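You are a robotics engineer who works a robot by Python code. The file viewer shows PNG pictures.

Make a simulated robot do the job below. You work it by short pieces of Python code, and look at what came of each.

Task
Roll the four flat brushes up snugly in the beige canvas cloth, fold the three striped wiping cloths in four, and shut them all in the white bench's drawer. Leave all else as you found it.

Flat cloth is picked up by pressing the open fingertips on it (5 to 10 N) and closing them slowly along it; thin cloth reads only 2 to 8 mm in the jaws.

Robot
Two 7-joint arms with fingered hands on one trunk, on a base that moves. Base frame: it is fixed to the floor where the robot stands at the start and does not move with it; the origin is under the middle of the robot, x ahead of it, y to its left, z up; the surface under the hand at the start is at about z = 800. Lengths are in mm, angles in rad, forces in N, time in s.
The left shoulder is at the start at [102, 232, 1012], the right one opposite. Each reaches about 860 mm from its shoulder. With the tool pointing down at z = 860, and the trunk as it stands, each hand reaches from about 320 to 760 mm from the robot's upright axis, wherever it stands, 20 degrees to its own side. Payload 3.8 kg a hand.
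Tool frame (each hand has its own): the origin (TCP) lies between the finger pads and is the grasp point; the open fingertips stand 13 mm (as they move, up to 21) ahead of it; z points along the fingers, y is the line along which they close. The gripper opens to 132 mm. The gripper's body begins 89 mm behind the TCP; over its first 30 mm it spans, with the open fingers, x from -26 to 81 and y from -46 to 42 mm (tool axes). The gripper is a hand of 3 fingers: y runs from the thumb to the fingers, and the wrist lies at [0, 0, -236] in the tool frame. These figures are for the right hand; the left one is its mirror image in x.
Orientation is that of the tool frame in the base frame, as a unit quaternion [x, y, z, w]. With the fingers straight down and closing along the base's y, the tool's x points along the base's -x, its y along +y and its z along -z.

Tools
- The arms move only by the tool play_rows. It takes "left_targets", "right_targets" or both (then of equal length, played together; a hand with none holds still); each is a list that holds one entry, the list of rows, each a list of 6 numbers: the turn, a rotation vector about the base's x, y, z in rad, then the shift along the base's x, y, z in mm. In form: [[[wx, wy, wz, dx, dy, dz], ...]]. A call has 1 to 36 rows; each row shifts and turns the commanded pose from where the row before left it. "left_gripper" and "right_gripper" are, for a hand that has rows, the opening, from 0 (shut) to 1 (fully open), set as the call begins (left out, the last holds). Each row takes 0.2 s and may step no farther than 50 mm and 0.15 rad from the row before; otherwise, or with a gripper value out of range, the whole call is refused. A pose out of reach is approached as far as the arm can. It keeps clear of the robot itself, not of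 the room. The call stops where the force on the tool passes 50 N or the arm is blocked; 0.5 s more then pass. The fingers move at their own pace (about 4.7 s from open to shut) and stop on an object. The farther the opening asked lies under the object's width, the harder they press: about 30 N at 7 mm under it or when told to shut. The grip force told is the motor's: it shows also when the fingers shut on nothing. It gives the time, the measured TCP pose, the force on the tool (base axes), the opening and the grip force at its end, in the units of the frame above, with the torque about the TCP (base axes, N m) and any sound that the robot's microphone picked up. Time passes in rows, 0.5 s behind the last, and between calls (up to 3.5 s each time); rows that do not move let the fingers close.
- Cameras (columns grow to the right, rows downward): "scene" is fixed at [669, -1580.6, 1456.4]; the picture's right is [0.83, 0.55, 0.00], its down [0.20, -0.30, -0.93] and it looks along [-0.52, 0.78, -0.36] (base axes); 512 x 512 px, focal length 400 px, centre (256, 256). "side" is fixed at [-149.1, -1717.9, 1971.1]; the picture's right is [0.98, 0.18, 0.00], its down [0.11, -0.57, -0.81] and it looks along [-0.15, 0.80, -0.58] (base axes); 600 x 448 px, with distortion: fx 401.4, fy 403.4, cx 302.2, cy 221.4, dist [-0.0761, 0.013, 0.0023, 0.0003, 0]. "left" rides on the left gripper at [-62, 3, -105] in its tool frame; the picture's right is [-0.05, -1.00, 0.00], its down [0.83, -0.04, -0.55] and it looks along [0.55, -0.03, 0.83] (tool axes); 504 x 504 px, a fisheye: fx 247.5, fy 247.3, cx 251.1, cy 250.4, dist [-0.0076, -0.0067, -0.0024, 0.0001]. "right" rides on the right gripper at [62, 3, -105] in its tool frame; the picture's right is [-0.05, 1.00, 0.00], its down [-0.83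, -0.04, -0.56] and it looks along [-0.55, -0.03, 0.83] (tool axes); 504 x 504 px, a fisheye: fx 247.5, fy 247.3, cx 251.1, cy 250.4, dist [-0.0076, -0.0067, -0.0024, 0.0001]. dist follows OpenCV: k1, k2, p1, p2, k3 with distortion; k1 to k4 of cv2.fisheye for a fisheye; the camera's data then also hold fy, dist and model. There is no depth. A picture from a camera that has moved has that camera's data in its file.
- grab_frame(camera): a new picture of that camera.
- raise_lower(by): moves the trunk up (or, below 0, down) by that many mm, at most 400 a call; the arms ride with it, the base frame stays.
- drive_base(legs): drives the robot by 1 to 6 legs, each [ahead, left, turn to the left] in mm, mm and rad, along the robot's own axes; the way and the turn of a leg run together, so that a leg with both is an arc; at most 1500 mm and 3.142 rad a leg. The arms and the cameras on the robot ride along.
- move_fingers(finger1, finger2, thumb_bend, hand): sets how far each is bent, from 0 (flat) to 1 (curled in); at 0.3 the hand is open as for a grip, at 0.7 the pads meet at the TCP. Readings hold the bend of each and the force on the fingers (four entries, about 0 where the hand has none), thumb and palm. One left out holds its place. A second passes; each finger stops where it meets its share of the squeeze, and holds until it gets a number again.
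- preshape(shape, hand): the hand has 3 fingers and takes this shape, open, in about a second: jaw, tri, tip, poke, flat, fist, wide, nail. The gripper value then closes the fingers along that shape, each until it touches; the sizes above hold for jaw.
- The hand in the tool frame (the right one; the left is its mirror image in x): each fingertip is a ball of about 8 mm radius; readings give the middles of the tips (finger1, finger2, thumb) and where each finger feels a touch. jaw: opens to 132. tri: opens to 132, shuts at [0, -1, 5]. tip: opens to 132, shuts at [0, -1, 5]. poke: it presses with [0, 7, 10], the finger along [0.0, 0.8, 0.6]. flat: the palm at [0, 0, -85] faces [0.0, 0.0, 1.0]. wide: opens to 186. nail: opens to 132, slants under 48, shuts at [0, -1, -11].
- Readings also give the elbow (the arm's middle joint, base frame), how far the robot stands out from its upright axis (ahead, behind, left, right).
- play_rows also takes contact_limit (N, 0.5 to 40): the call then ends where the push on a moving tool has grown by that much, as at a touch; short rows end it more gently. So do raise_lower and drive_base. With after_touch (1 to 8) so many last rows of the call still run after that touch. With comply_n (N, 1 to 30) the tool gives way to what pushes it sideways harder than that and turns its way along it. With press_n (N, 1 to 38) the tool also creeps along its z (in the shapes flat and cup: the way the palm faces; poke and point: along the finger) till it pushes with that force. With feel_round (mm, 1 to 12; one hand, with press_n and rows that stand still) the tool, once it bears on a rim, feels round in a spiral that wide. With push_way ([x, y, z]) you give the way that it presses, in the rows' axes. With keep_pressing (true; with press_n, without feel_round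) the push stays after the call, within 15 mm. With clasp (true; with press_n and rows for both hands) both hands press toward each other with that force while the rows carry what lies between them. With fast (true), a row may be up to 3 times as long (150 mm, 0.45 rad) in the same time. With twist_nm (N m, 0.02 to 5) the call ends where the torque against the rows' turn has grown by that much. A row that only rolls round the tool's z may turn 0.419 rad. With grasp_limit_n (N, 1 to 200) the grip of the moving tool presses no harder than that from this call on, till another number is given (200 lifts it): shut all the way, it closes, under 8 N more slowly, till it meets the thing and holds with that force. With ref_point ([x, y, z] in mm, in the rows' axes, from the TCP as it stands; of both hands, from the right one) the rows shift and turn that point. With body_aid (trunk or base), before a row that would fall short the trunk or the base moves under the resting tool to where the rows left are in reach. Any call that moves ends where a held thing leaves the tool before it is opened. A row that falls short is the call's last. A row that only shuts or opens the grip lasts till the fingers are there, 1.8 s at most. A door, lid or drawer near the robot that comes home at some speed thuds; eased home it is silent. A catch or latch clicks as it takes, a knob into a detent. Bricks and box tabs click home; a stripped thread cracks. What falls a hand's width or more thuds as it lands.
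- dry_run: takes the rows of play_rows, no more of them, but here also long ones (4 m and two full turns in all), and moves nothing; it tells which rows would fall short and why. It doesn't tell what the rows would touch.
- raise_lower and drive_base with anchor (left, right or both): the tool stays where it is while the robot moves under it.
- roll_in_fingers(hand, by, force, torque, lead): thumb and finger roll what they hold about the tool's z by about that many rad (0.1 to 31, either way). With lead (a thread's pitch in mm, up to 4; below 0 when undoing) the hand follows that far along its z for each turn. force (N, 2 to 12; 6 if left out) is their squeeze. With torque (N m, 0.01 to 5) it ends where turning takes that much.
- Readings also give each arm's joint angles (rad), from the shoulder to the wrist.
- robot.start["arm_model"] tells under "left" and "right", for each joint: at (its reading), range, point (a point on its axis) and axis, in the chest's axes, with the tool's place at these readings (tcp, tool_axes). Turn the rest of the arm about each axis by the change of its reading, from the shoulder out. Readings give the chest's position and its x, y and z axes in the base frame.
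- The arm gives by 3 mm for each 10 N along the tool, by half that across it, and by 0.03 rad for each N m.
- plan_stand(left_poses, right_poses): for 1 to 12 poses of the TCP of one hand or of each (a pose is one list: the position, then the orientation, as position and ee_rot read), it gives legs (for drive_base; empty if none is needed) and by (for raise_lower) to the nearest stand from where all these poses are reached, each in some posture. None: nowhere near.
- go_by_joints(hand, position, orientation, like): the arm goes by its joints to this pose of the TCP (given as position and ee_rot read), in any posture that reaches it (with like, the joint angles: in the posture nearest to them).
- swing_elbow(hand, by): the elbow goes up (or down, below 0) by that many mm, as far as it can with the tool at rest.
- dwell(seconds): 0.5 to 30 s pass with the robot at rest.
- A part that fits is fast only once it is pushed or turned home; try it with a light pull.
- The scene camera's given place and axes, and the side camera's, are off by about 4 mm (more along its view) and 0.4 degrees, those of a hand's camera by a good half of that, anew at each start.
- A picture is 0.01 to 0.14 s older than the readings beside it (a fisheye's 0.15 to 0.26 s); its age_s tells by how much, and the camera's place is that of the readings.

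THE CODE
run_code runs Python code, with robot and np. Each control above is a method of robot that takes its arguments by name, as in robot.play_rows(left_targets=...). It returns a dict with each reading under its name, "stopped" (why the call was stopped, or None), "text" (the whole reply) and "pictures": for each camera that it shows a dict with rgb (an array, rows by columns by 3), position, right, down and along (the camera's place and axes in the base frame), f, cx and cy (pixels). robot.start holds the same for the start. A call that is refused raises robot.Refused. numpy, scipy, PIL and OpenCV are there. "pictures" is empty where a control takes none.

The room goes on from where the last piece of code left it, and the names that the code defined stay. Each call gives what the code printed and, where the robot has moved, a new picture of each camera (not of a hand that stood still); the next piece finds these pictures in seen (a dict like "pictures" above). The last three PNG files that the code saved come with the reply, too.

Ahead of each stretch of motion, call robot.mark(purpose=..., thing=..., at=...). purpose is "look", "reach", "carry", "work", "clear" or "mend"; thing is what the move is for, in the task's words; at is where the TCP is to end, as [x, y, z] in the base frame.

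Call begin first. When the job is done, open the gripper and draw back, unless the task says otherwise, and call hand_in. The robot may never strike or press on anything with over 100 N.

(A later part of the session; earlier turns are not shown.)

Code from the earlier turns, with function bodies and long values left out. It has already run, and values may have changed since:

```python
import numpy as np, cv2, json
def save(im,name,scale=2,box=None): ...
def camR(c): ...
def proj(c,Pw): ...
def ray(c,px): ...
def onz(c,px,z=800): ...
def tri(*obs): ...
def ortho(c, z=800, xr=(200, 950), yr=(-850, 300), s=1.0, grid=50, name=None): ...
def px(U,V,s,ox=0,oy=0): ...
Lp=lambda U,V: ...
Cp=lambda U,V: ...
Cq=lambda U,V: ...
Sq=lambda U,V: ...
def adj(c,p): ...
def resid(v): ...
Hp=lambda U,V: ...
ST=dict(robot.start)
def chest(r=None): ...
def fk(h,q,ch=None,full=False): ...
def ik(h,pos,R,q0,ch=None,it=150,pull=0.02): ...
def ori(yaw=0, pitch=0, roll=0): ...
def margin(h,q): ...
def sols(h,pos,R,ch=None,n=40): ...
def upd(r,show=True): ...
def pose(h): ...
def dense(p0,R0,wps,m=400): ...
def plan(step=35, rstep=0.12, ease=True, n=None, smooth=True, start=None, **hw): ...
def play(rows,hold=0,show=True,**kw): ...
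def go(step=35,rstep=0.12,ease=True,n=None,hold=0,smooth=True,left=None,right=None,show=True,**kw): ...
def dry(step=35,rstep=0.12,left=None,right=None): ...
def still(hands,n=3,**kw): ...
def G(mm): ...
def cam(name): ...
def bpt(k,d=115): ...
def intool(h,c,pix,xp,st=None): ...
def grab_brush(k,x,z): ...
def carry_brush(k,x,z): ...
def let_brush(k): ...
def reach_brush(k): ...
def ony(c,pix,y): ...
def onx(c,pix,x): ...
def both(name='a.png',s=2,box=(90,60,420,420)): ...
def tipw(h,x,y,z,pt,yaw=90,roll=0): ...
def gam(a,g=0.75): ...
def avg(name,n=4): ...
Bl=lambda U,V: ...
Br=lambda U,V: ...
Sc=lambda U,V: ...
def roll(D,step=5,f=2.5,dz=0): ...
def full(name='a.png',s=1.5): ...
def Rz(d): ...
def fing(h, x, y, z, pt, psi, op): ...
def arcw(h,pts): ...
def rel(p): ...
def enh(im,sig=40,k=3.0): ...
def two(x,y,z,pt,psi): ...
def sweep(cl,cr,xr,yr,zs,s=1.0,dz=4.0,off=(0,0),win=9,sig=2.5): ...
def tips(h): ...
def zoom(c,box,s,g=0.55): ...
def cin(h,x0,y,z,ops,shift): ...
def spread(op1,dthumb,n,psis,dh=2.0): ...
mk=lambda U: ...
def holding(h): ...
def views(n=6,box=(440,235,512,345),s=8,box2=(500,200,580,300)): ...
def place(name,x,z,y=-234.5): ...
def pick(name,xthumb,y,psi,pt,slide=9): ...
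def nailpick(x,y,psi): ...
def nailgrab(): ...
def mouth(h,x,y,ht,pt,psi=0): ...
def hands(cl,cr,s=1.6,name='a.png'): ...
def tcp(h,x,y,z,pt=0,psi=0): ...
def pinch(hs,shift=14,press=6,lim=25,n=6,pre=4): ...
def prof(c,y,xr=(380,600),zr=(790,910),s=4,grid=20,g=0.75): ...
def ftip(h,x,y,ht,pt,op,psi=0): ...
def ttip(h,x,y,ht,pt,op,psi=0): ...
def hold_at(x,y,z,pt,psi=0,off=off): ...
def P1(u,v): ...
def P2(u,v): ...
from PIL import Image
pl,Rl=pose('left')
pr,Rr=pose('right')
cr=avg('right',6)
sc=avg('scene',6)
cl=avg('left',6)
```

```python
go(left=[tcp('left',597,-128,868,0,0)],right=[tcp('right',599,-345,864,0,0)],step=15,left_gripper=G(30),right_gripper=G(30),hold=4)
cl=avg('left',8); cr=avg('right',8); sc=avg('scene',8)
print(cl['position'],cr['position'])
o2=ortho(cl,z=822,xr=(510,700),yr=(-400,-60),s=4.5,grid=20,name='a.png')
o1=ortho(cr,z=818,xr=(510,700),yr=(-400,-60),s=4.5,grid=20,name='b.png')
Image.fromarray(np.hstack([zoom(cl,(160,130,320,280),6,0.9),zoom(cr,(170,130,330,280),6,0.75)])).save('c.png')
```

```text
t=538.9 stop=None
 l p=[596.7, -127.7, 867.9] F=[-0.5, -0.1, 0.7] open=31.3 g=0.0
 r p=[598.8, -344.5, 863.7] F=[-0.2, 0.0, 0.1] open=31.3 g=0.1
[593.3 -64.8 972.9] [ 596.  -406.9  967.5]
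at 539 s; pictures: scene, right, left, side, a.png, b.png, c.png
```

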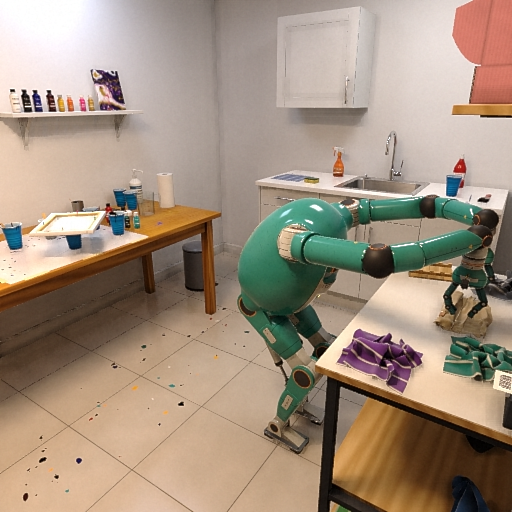

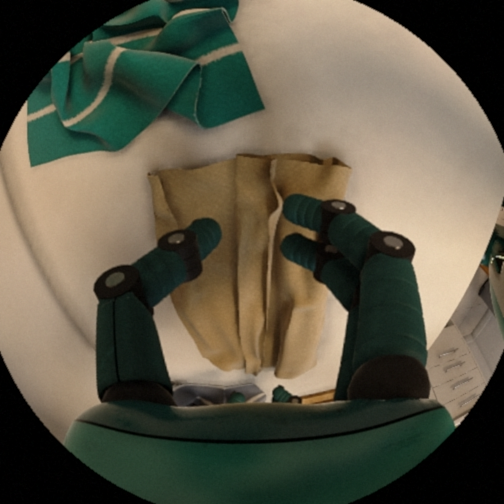

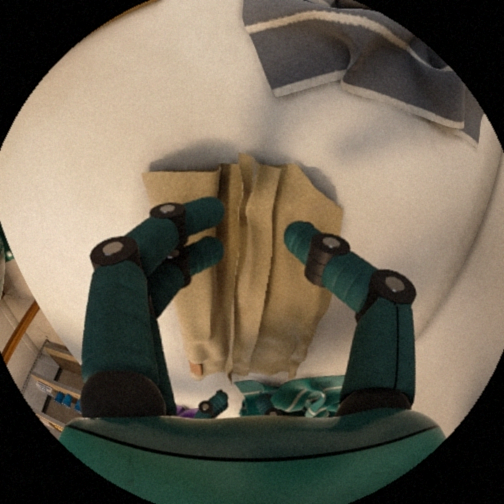

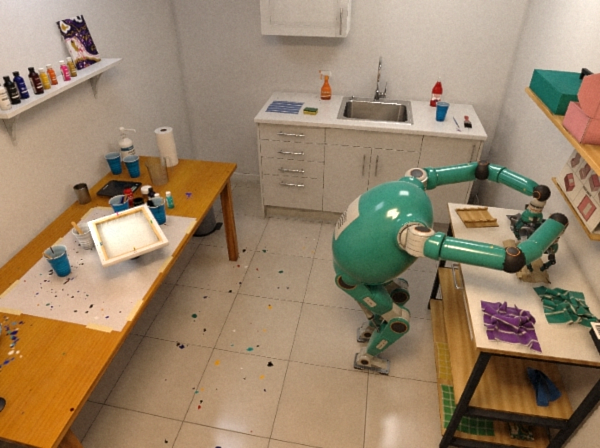

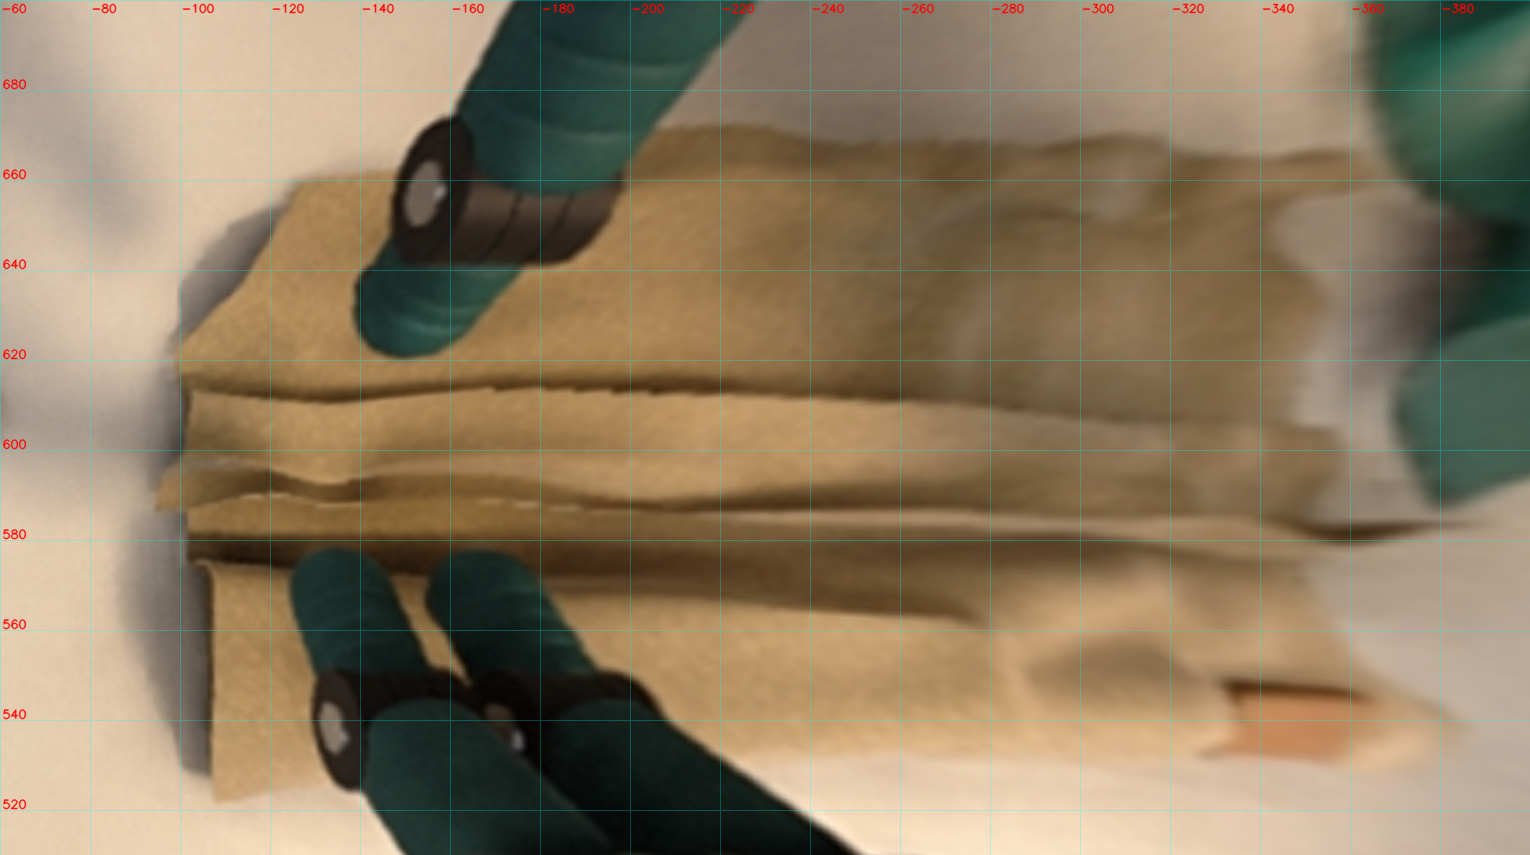

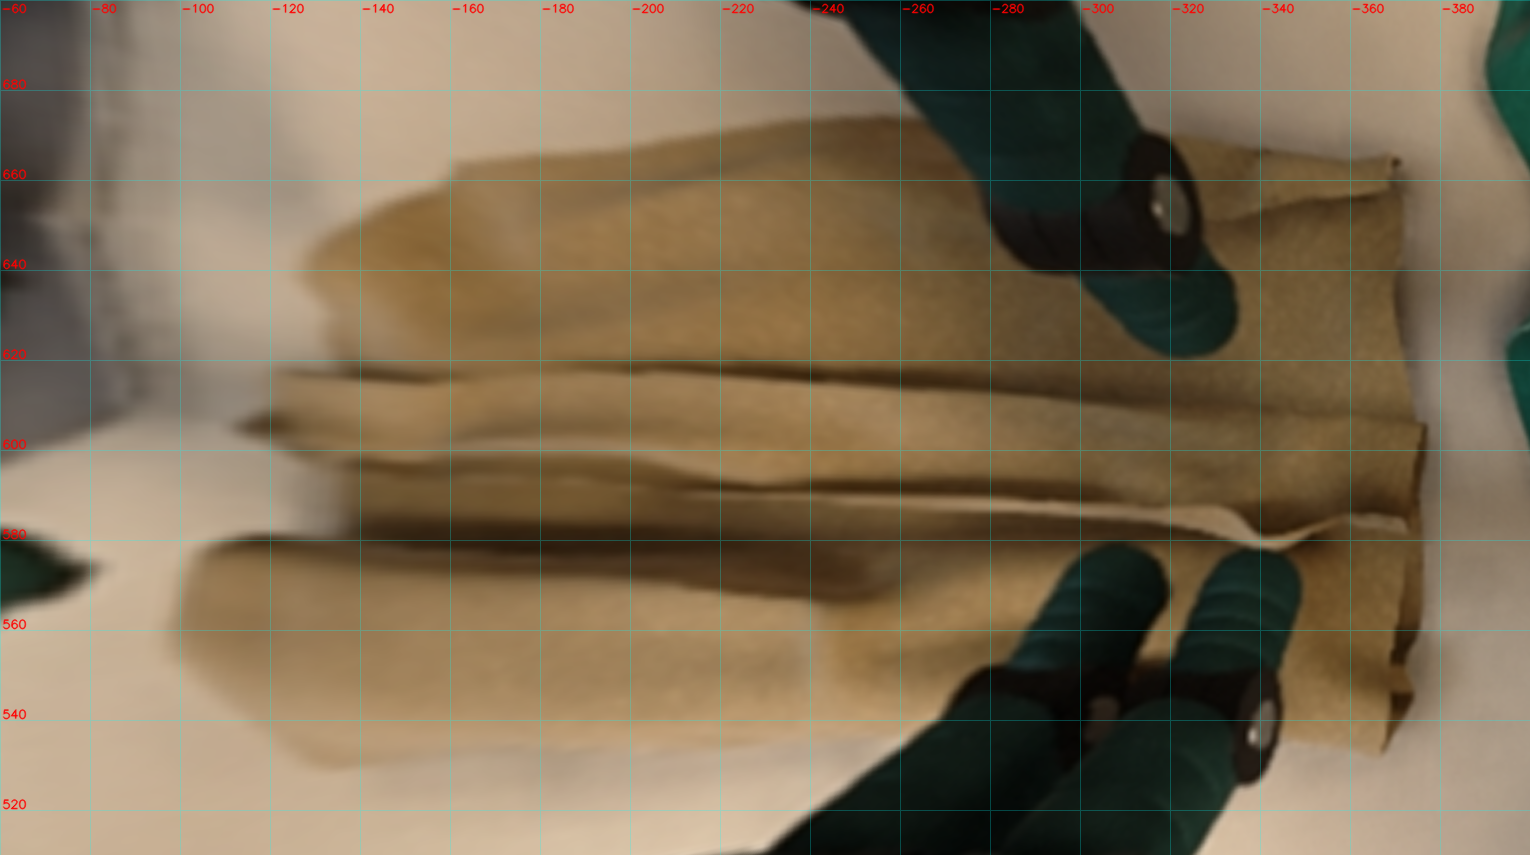

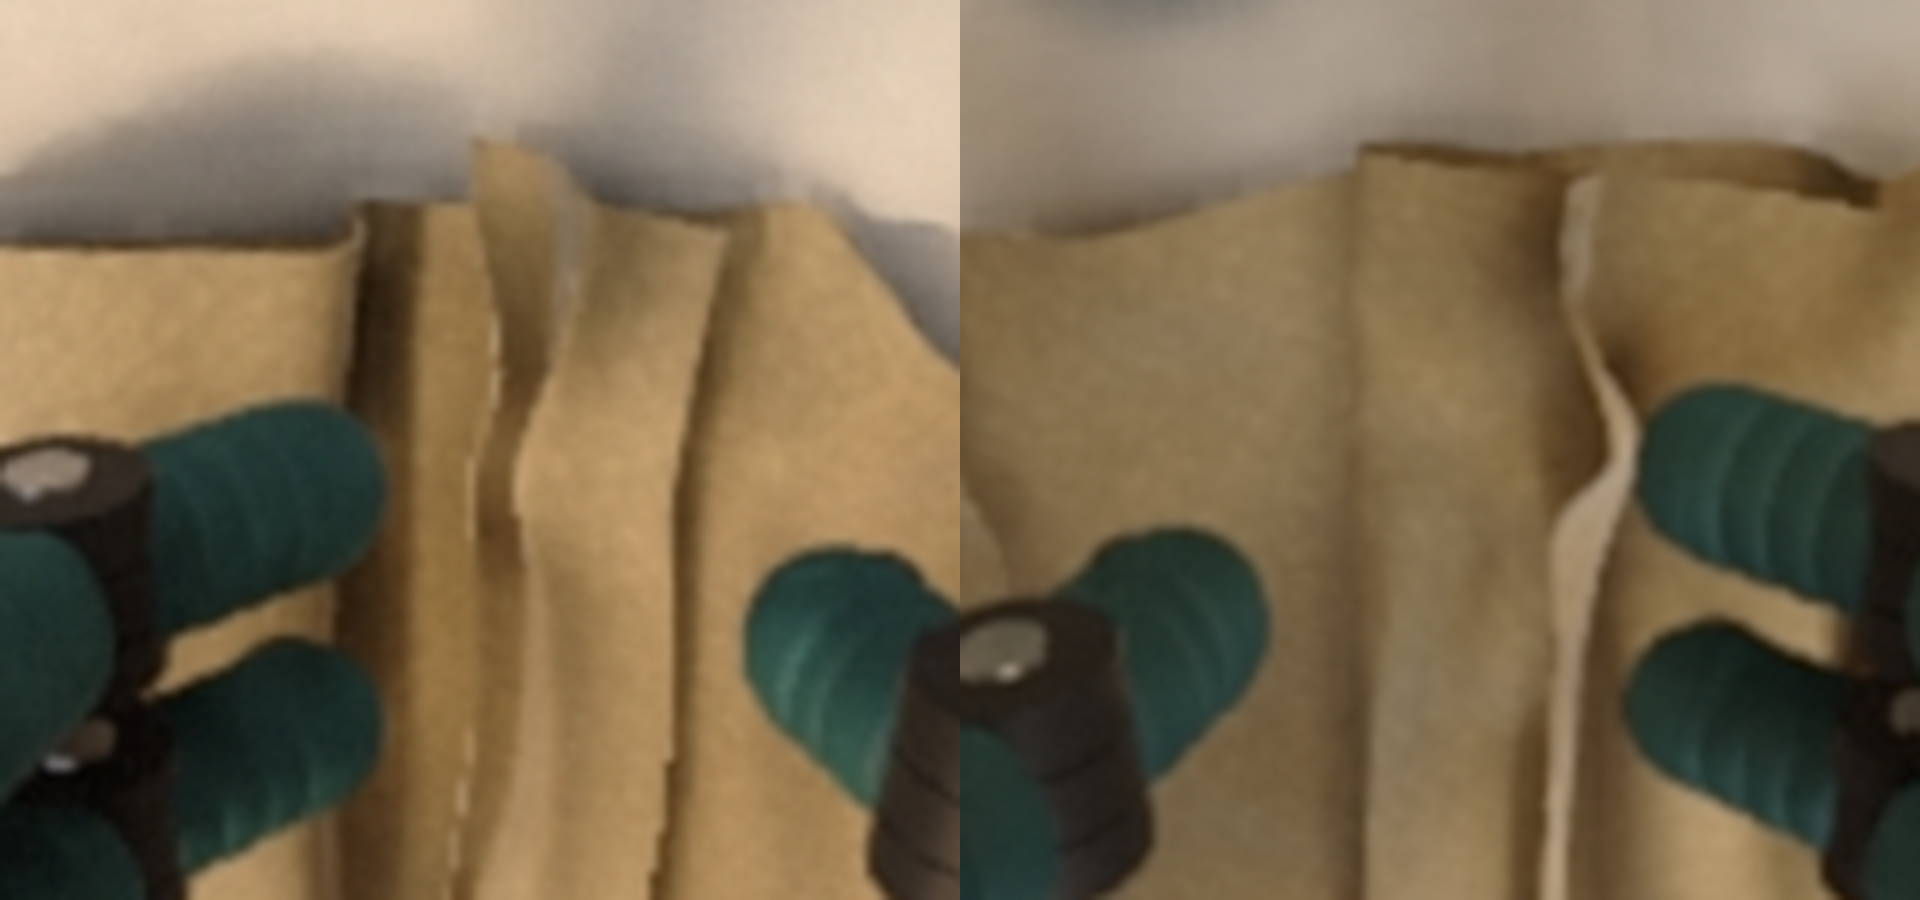

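```python
robot.mark(purpose='mend',thing='beige canvas cloth',at=[584,-351,819])
go(right=[ttip('right',602,-351,35,-2,20),ttip('right',602,-351,11.5,-2,20)],step=12,right_gripper=G(20),show=False)
print(tips('right').round(1).tolist(),ST['right_force'])
p,R=pose('right')
go(right=[(p+[-2,0,0],R)],n=4,ease=False,hold=2,right_gripper=0,grasp_limit_n=22)
print(holding('right'),ST['right_fingertips'])
p,R=pose('right')
go(right=[(p+[6,0,22],R),(p+[10,0,45],R)],step=12)
print(holding('right'))
cr=avg('right',6); sc=avg('scene',6); cl=avg('left',6)
hands(cl,cr)
Image.fromarray(zoom(sc,(420,275,500,345),14,0.8)).save('b.png')
```

```text
[[566.7, -361.9, 821.8], [573.9, -337.4, 825.7], [604.4, -349.9, 822.2]] [2.0, -0.7, 14.3]
t=543.5 stop=None
 l p=[596.4, -127.6, 867.7] F=[-0.6, -0.4, 0.5] open=31.3 g=0.1
 r p=[582.3, -350.8, 819.5] F=[-0.3, 0.1, 0.6] open=0.0 g=21.5
10.2 [[12.3, 3.2, 6.4], [-11.7, 2.5, 5.5], [-0.1, -7.3, 5.7]]
t=545.4 stop=None
 l p=[596.4, -127.6, 867.7] F=[-0.6, 0.0, 0.6] open=31.3 g=0.0
 r p=[591.4, -351.1, 863.9] F=[-0.5, 0.2, -0.1] open=0.0 g=22.2
10.2
at 556 s; pictures: scene, right, side, a.png, b.png
```

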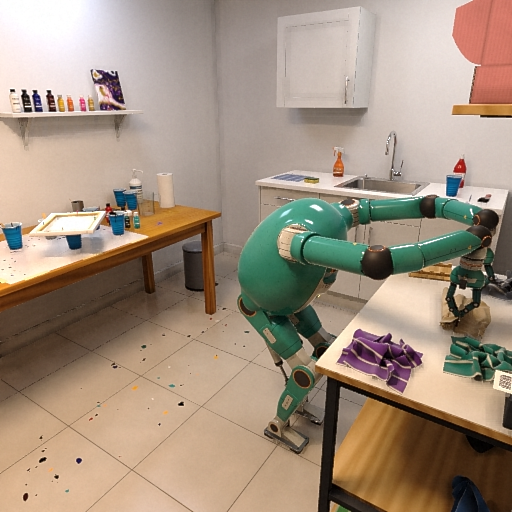

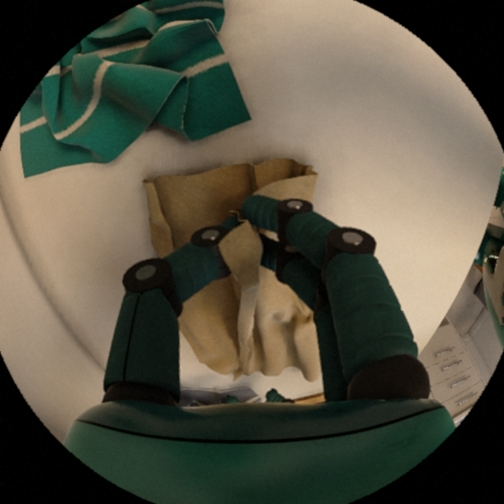

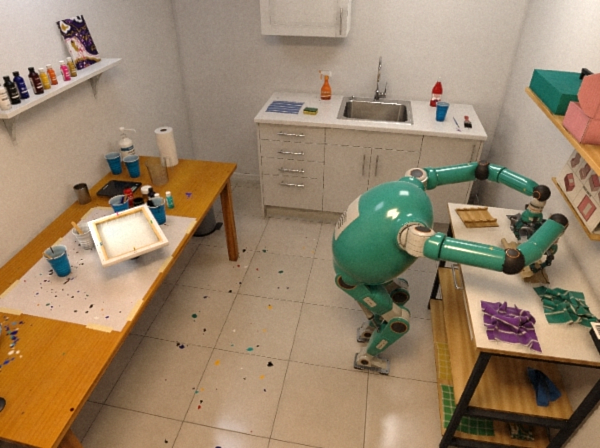

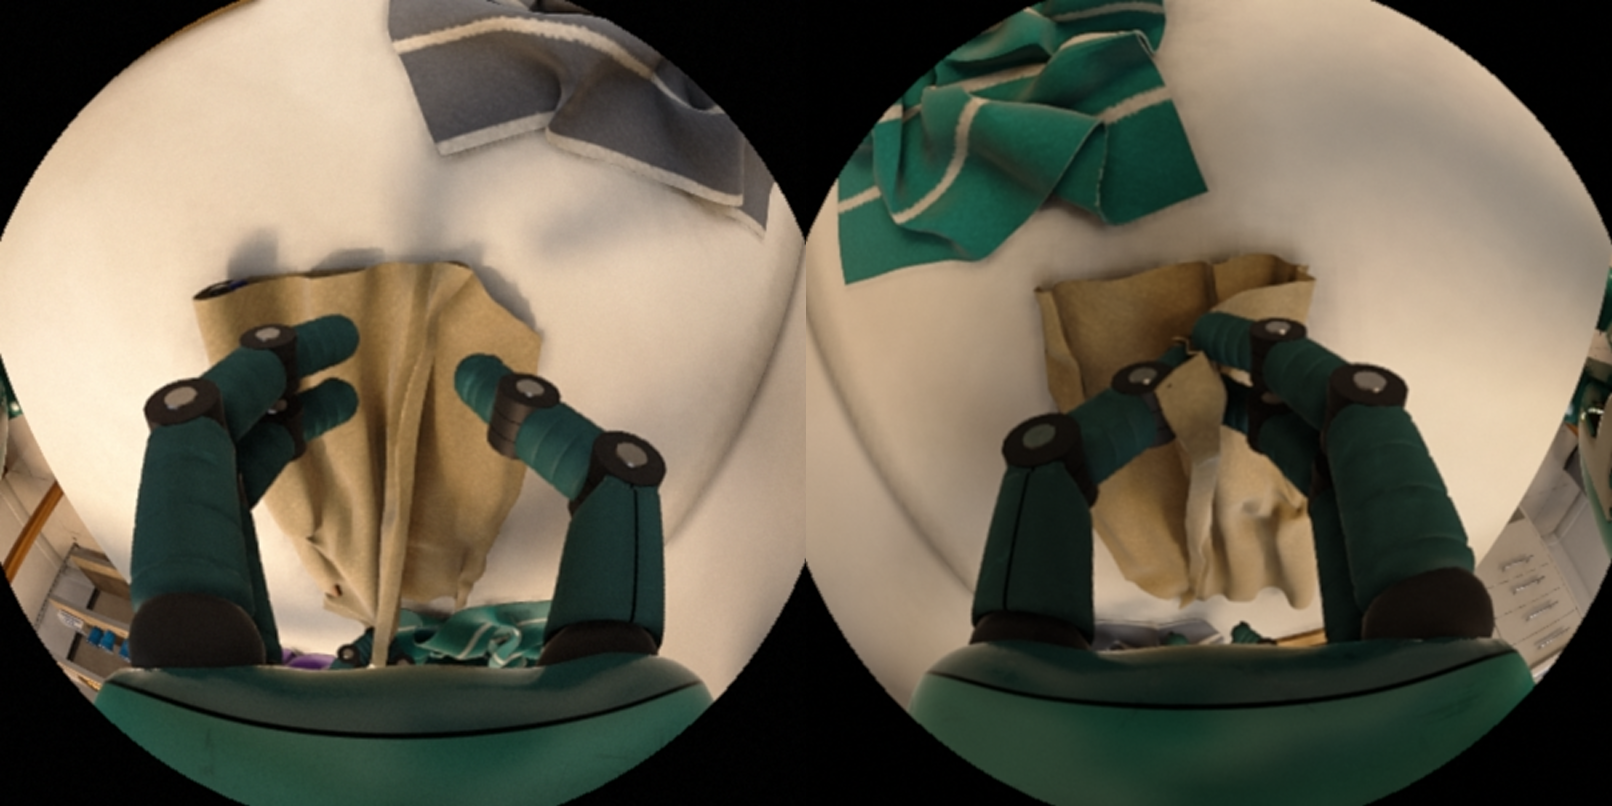

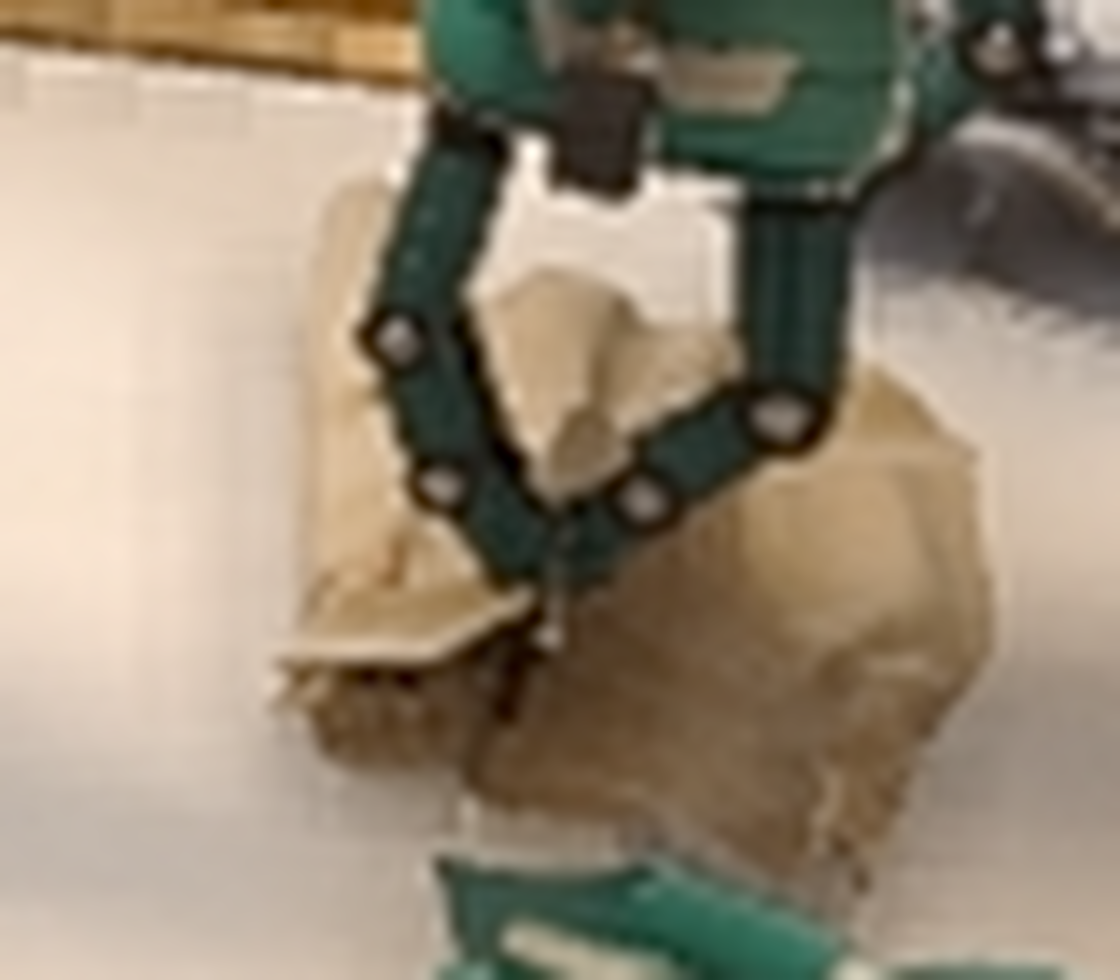

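```python
print(pose('left')[0],pose('right')[0],holding('right'))
cl=avg('left',8); cr=avg('right',8); sc=avg('scene',8)
print(cl['position'],cr['position'])
o2=ortho(cl,z=826,xr=(510,700),yr=(-400,-60),s=4.5,grid=20,name='a.png')
o1=ortho(cr,z=822,xr=(510,700),yr=(-400,-60),s=4.5,grid=20,name='b.png')
Image.fromarray(np.hstack([zoom(cl,(115,150,345,420),3.6,0.9),zoom(cr,(135,150,365,420),3.6,0.75)])).save('c.png')
```

```text
[ 596.4 -127.6  867.7] [ 591.4 -351.1  863.9] 10.2
[593.3 -64.8 972.8] [ 591.2 -412.7  968. ]
at 574 s; pictures: a.png, b.png, c.png
```

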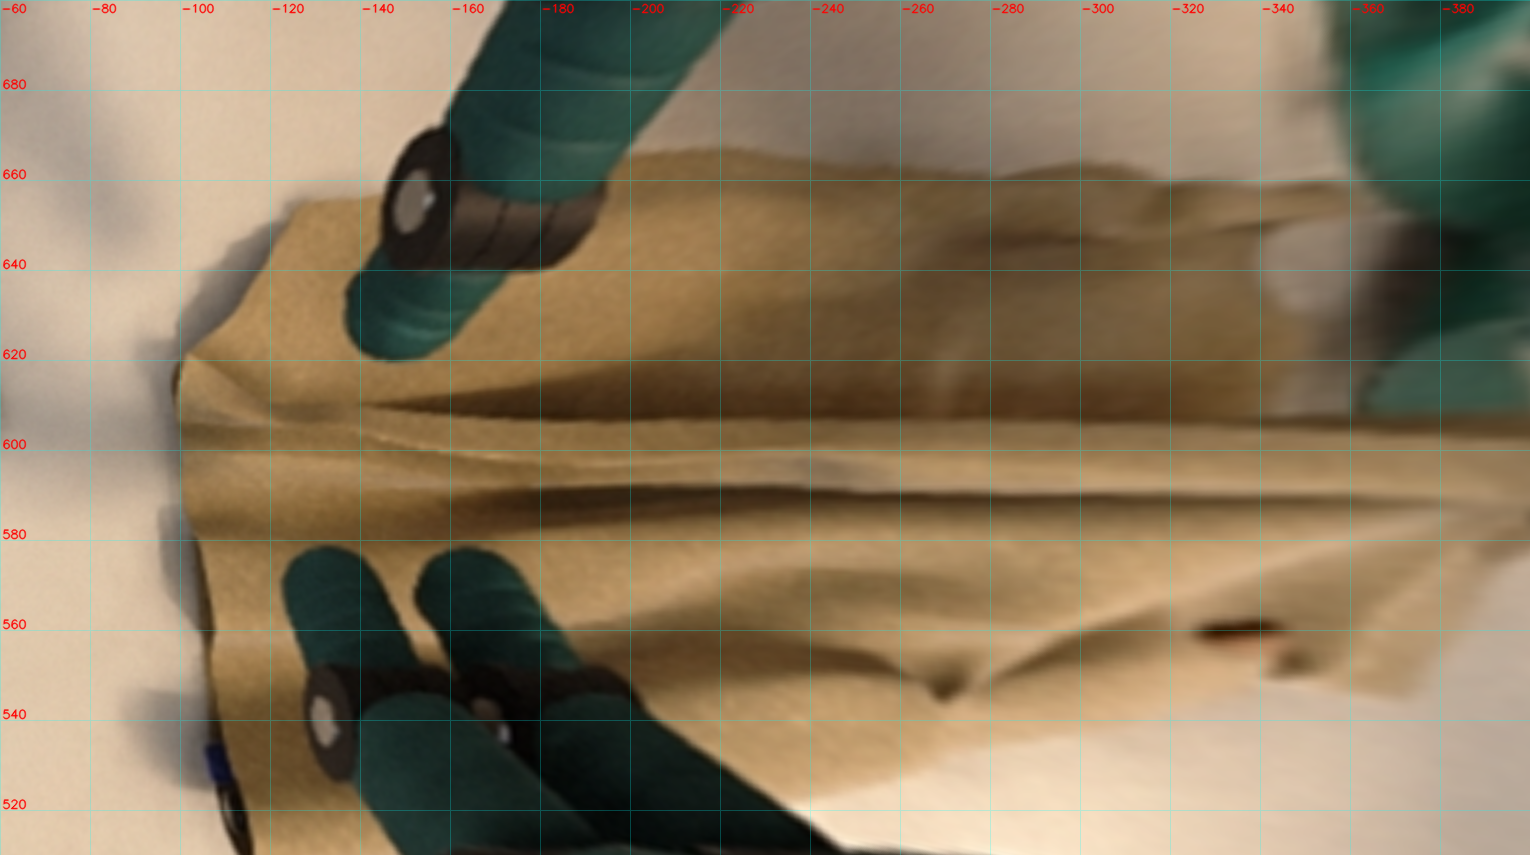

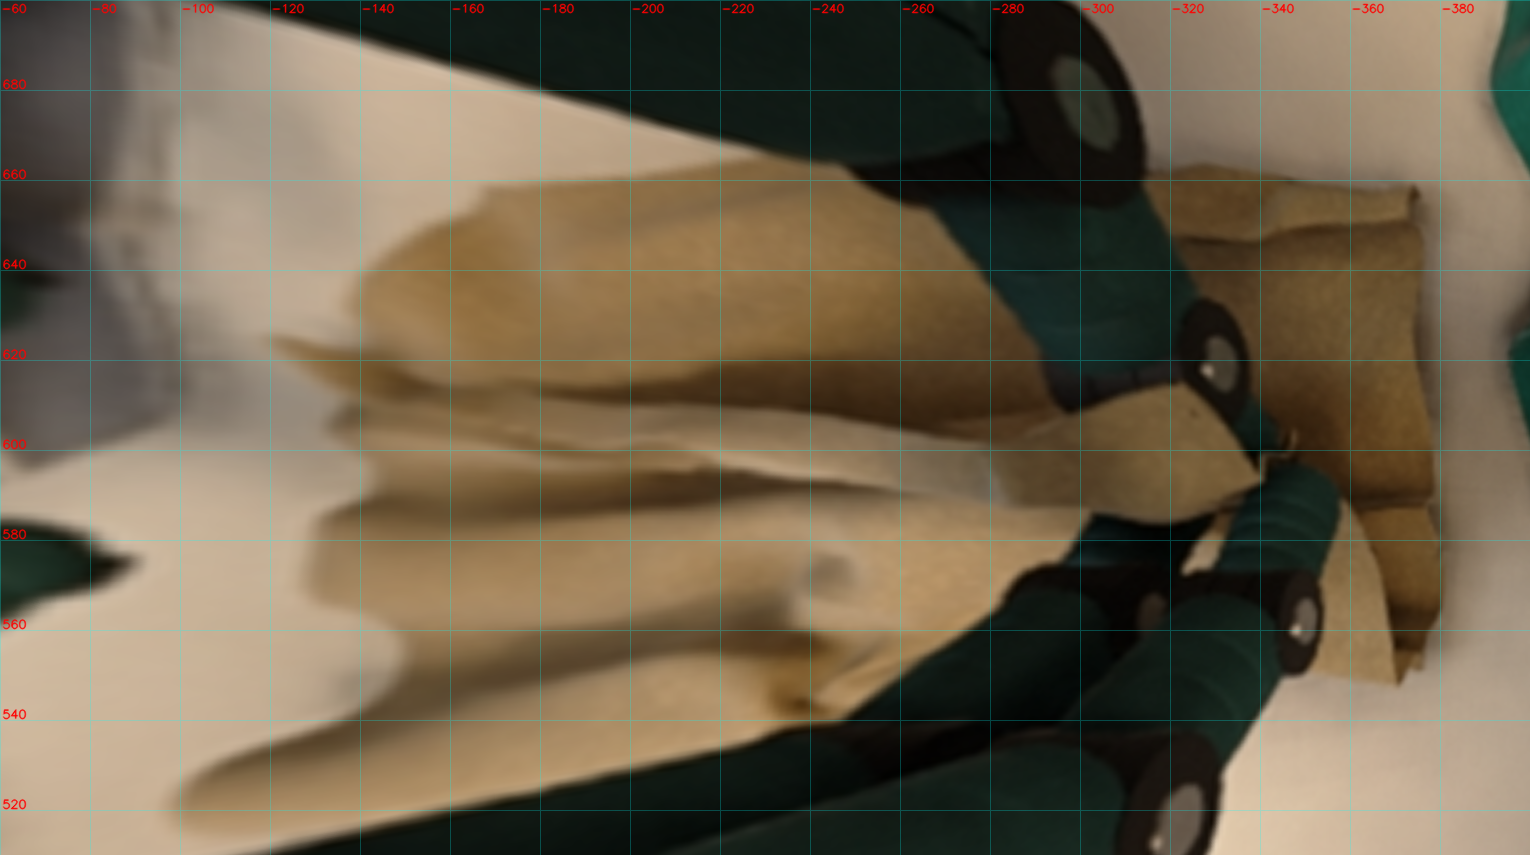

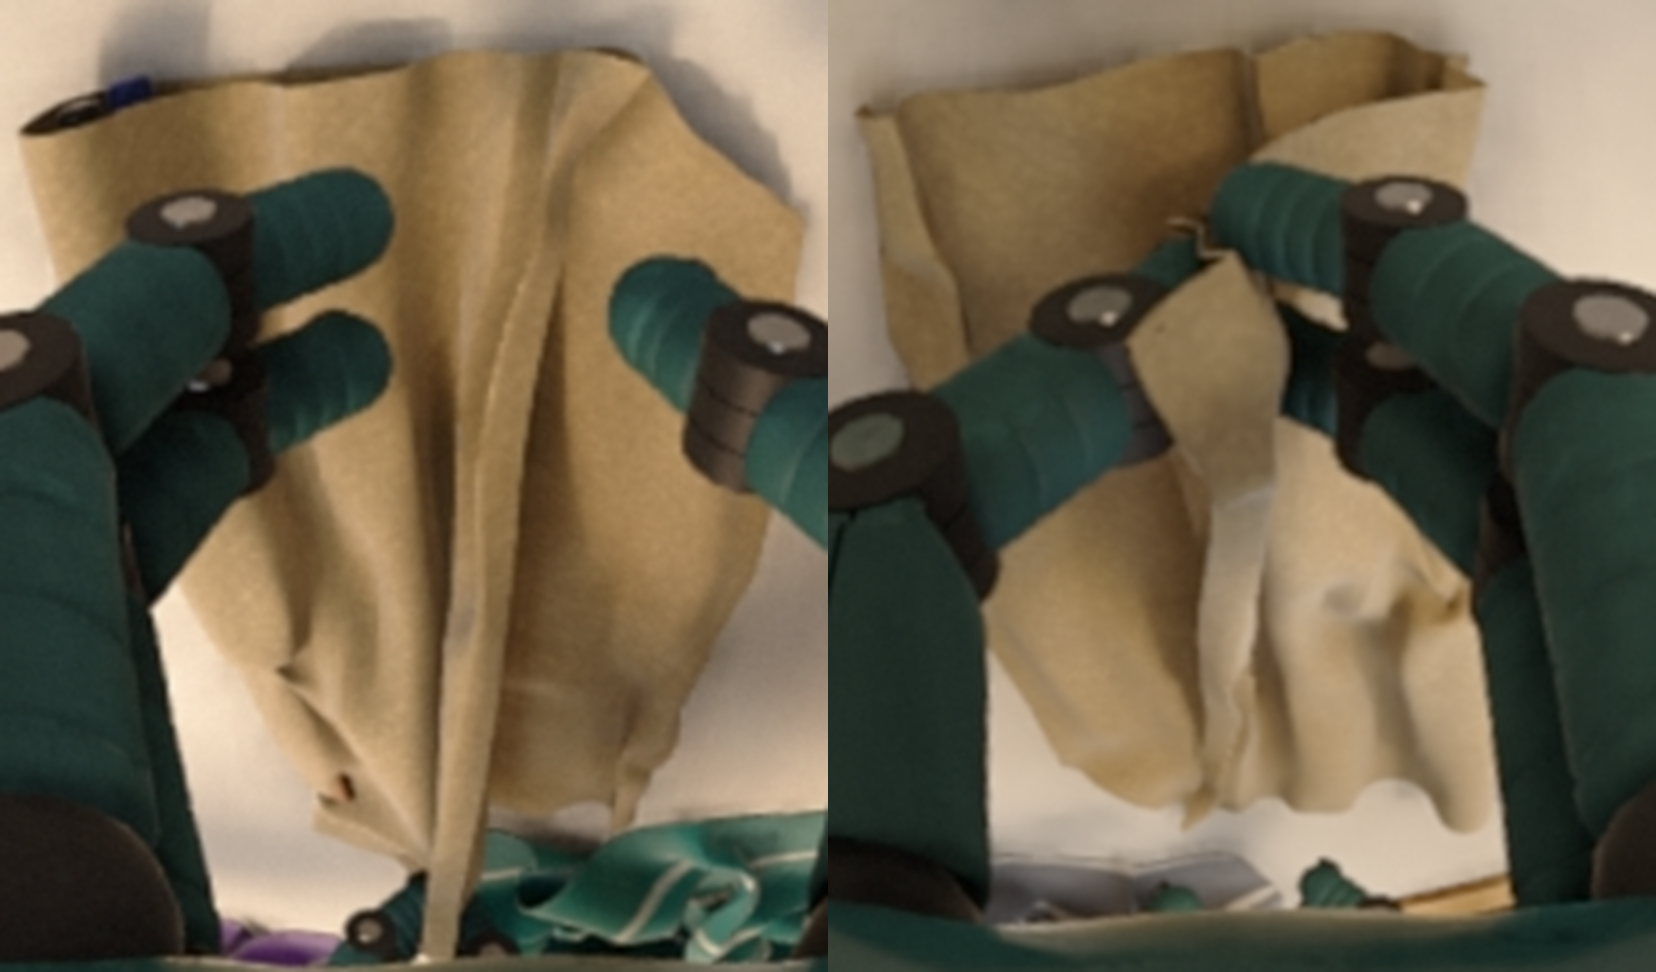

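```python
robot.mark(purpose='mend',thing='beige canvas cloth',at=[599,-178,829])
go(left=[tcp('left',599,-165,866,0,0),tcp('left',599,-178,848,0,0)],step=15,left_gripper=G(24),hold=1,show=False)
cl=avg('left',4)
o2=ortho(cl,z=832,xr=(540,660),yr=(-260,-90),s=6,grid=10,name='a.png')
print(tips('left').round(1).tolist(),ST['left_force'],holding('right'))
```

```text
[[578.9, -166.1, 842.5], [579.6, -189.8, 842.6], [620.7, -177.4, 844.3]] [-0.1, 0.0, 1.1] 10.2
at 579 s; pictures: scene, left, side, a.png
```

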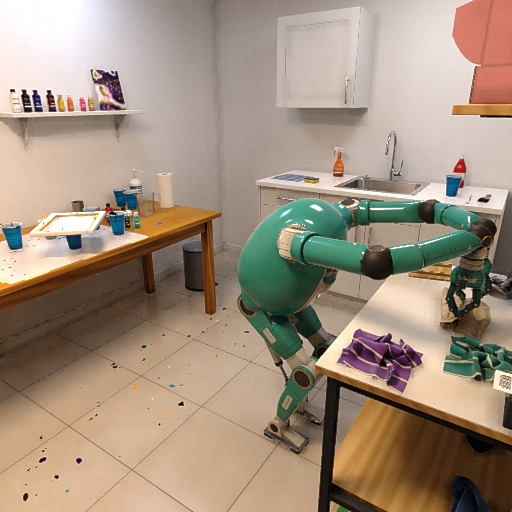

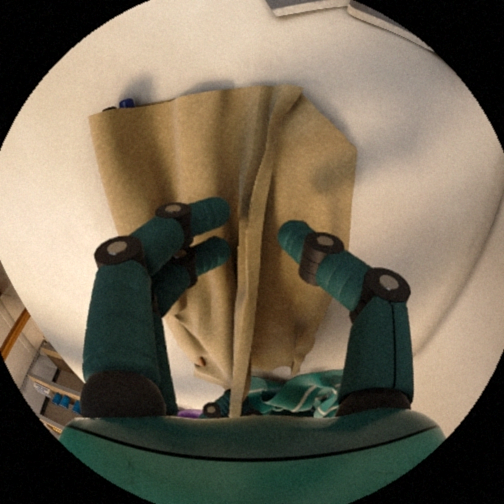

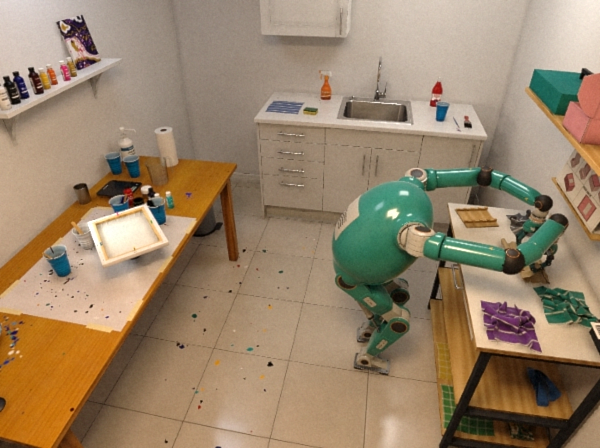

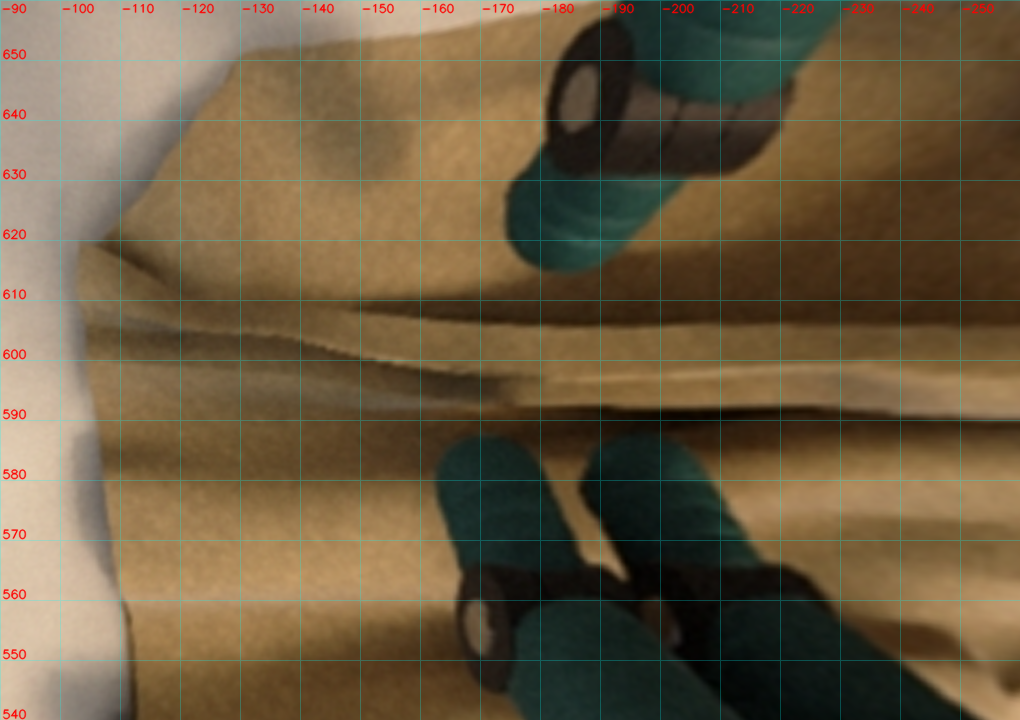

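```python
go(left=[tcp('left',599,-178,828,0,0)],step=8,contact_limit=4)
print(tips('left').round(1).tolist())
still('left',6,left_gripper=0,grasp_limit_n=20,show=False)
print(holding('left'),ST['left_fingertips'])
go(left=[tcp('left',597,-178,860,0,0),tcp('left',580,-178,885,0,0)],right=[tcp('right',590,-351,872,0,0),tcp('right',580,-351,886,0,0)],step=14)
print(holding('left'),holding('right'))
cr=avg('right',4); sc=avg('scene',6); cl=avg('left',4)
hands(cl,cr)
Image.fromarray(zoom(sc,(415,270,495,340),14,0.8)).save('b.png')
```

```text
t=585.4 stop=None
 l p=[600.1, -177.9, 830.0] F=[0.3, 0.3, 3.9] open=24.0 g=0.0
 r p=[591.4, -351.2, 863.5] F=[-0.3, 0.2, -0.1] open=0.0 g=22.5
[[579.6, -166.2, 824.7], [582.9, -190.1, 825.1], [621.5, -177.4, 826.2]]
7.0 [[-11.9, 0.1, 4.7], [12.1, 3.7, 6.0], [-0.4, -5.1, 4.9]]
t=590.6 stop=None
 l p=[580.0, -177.1, 885.0] F=[-0.4, 0.1, 0.6] open=0.0 g=19.6
 r p=[580.2, -351.4, 886.6] F=[-0.2, 0.5, -0.1] open=0.0 g=22.3
3.4 10.2
at 599 s; pictures: scene, right, left, side, a.png, b.png
```

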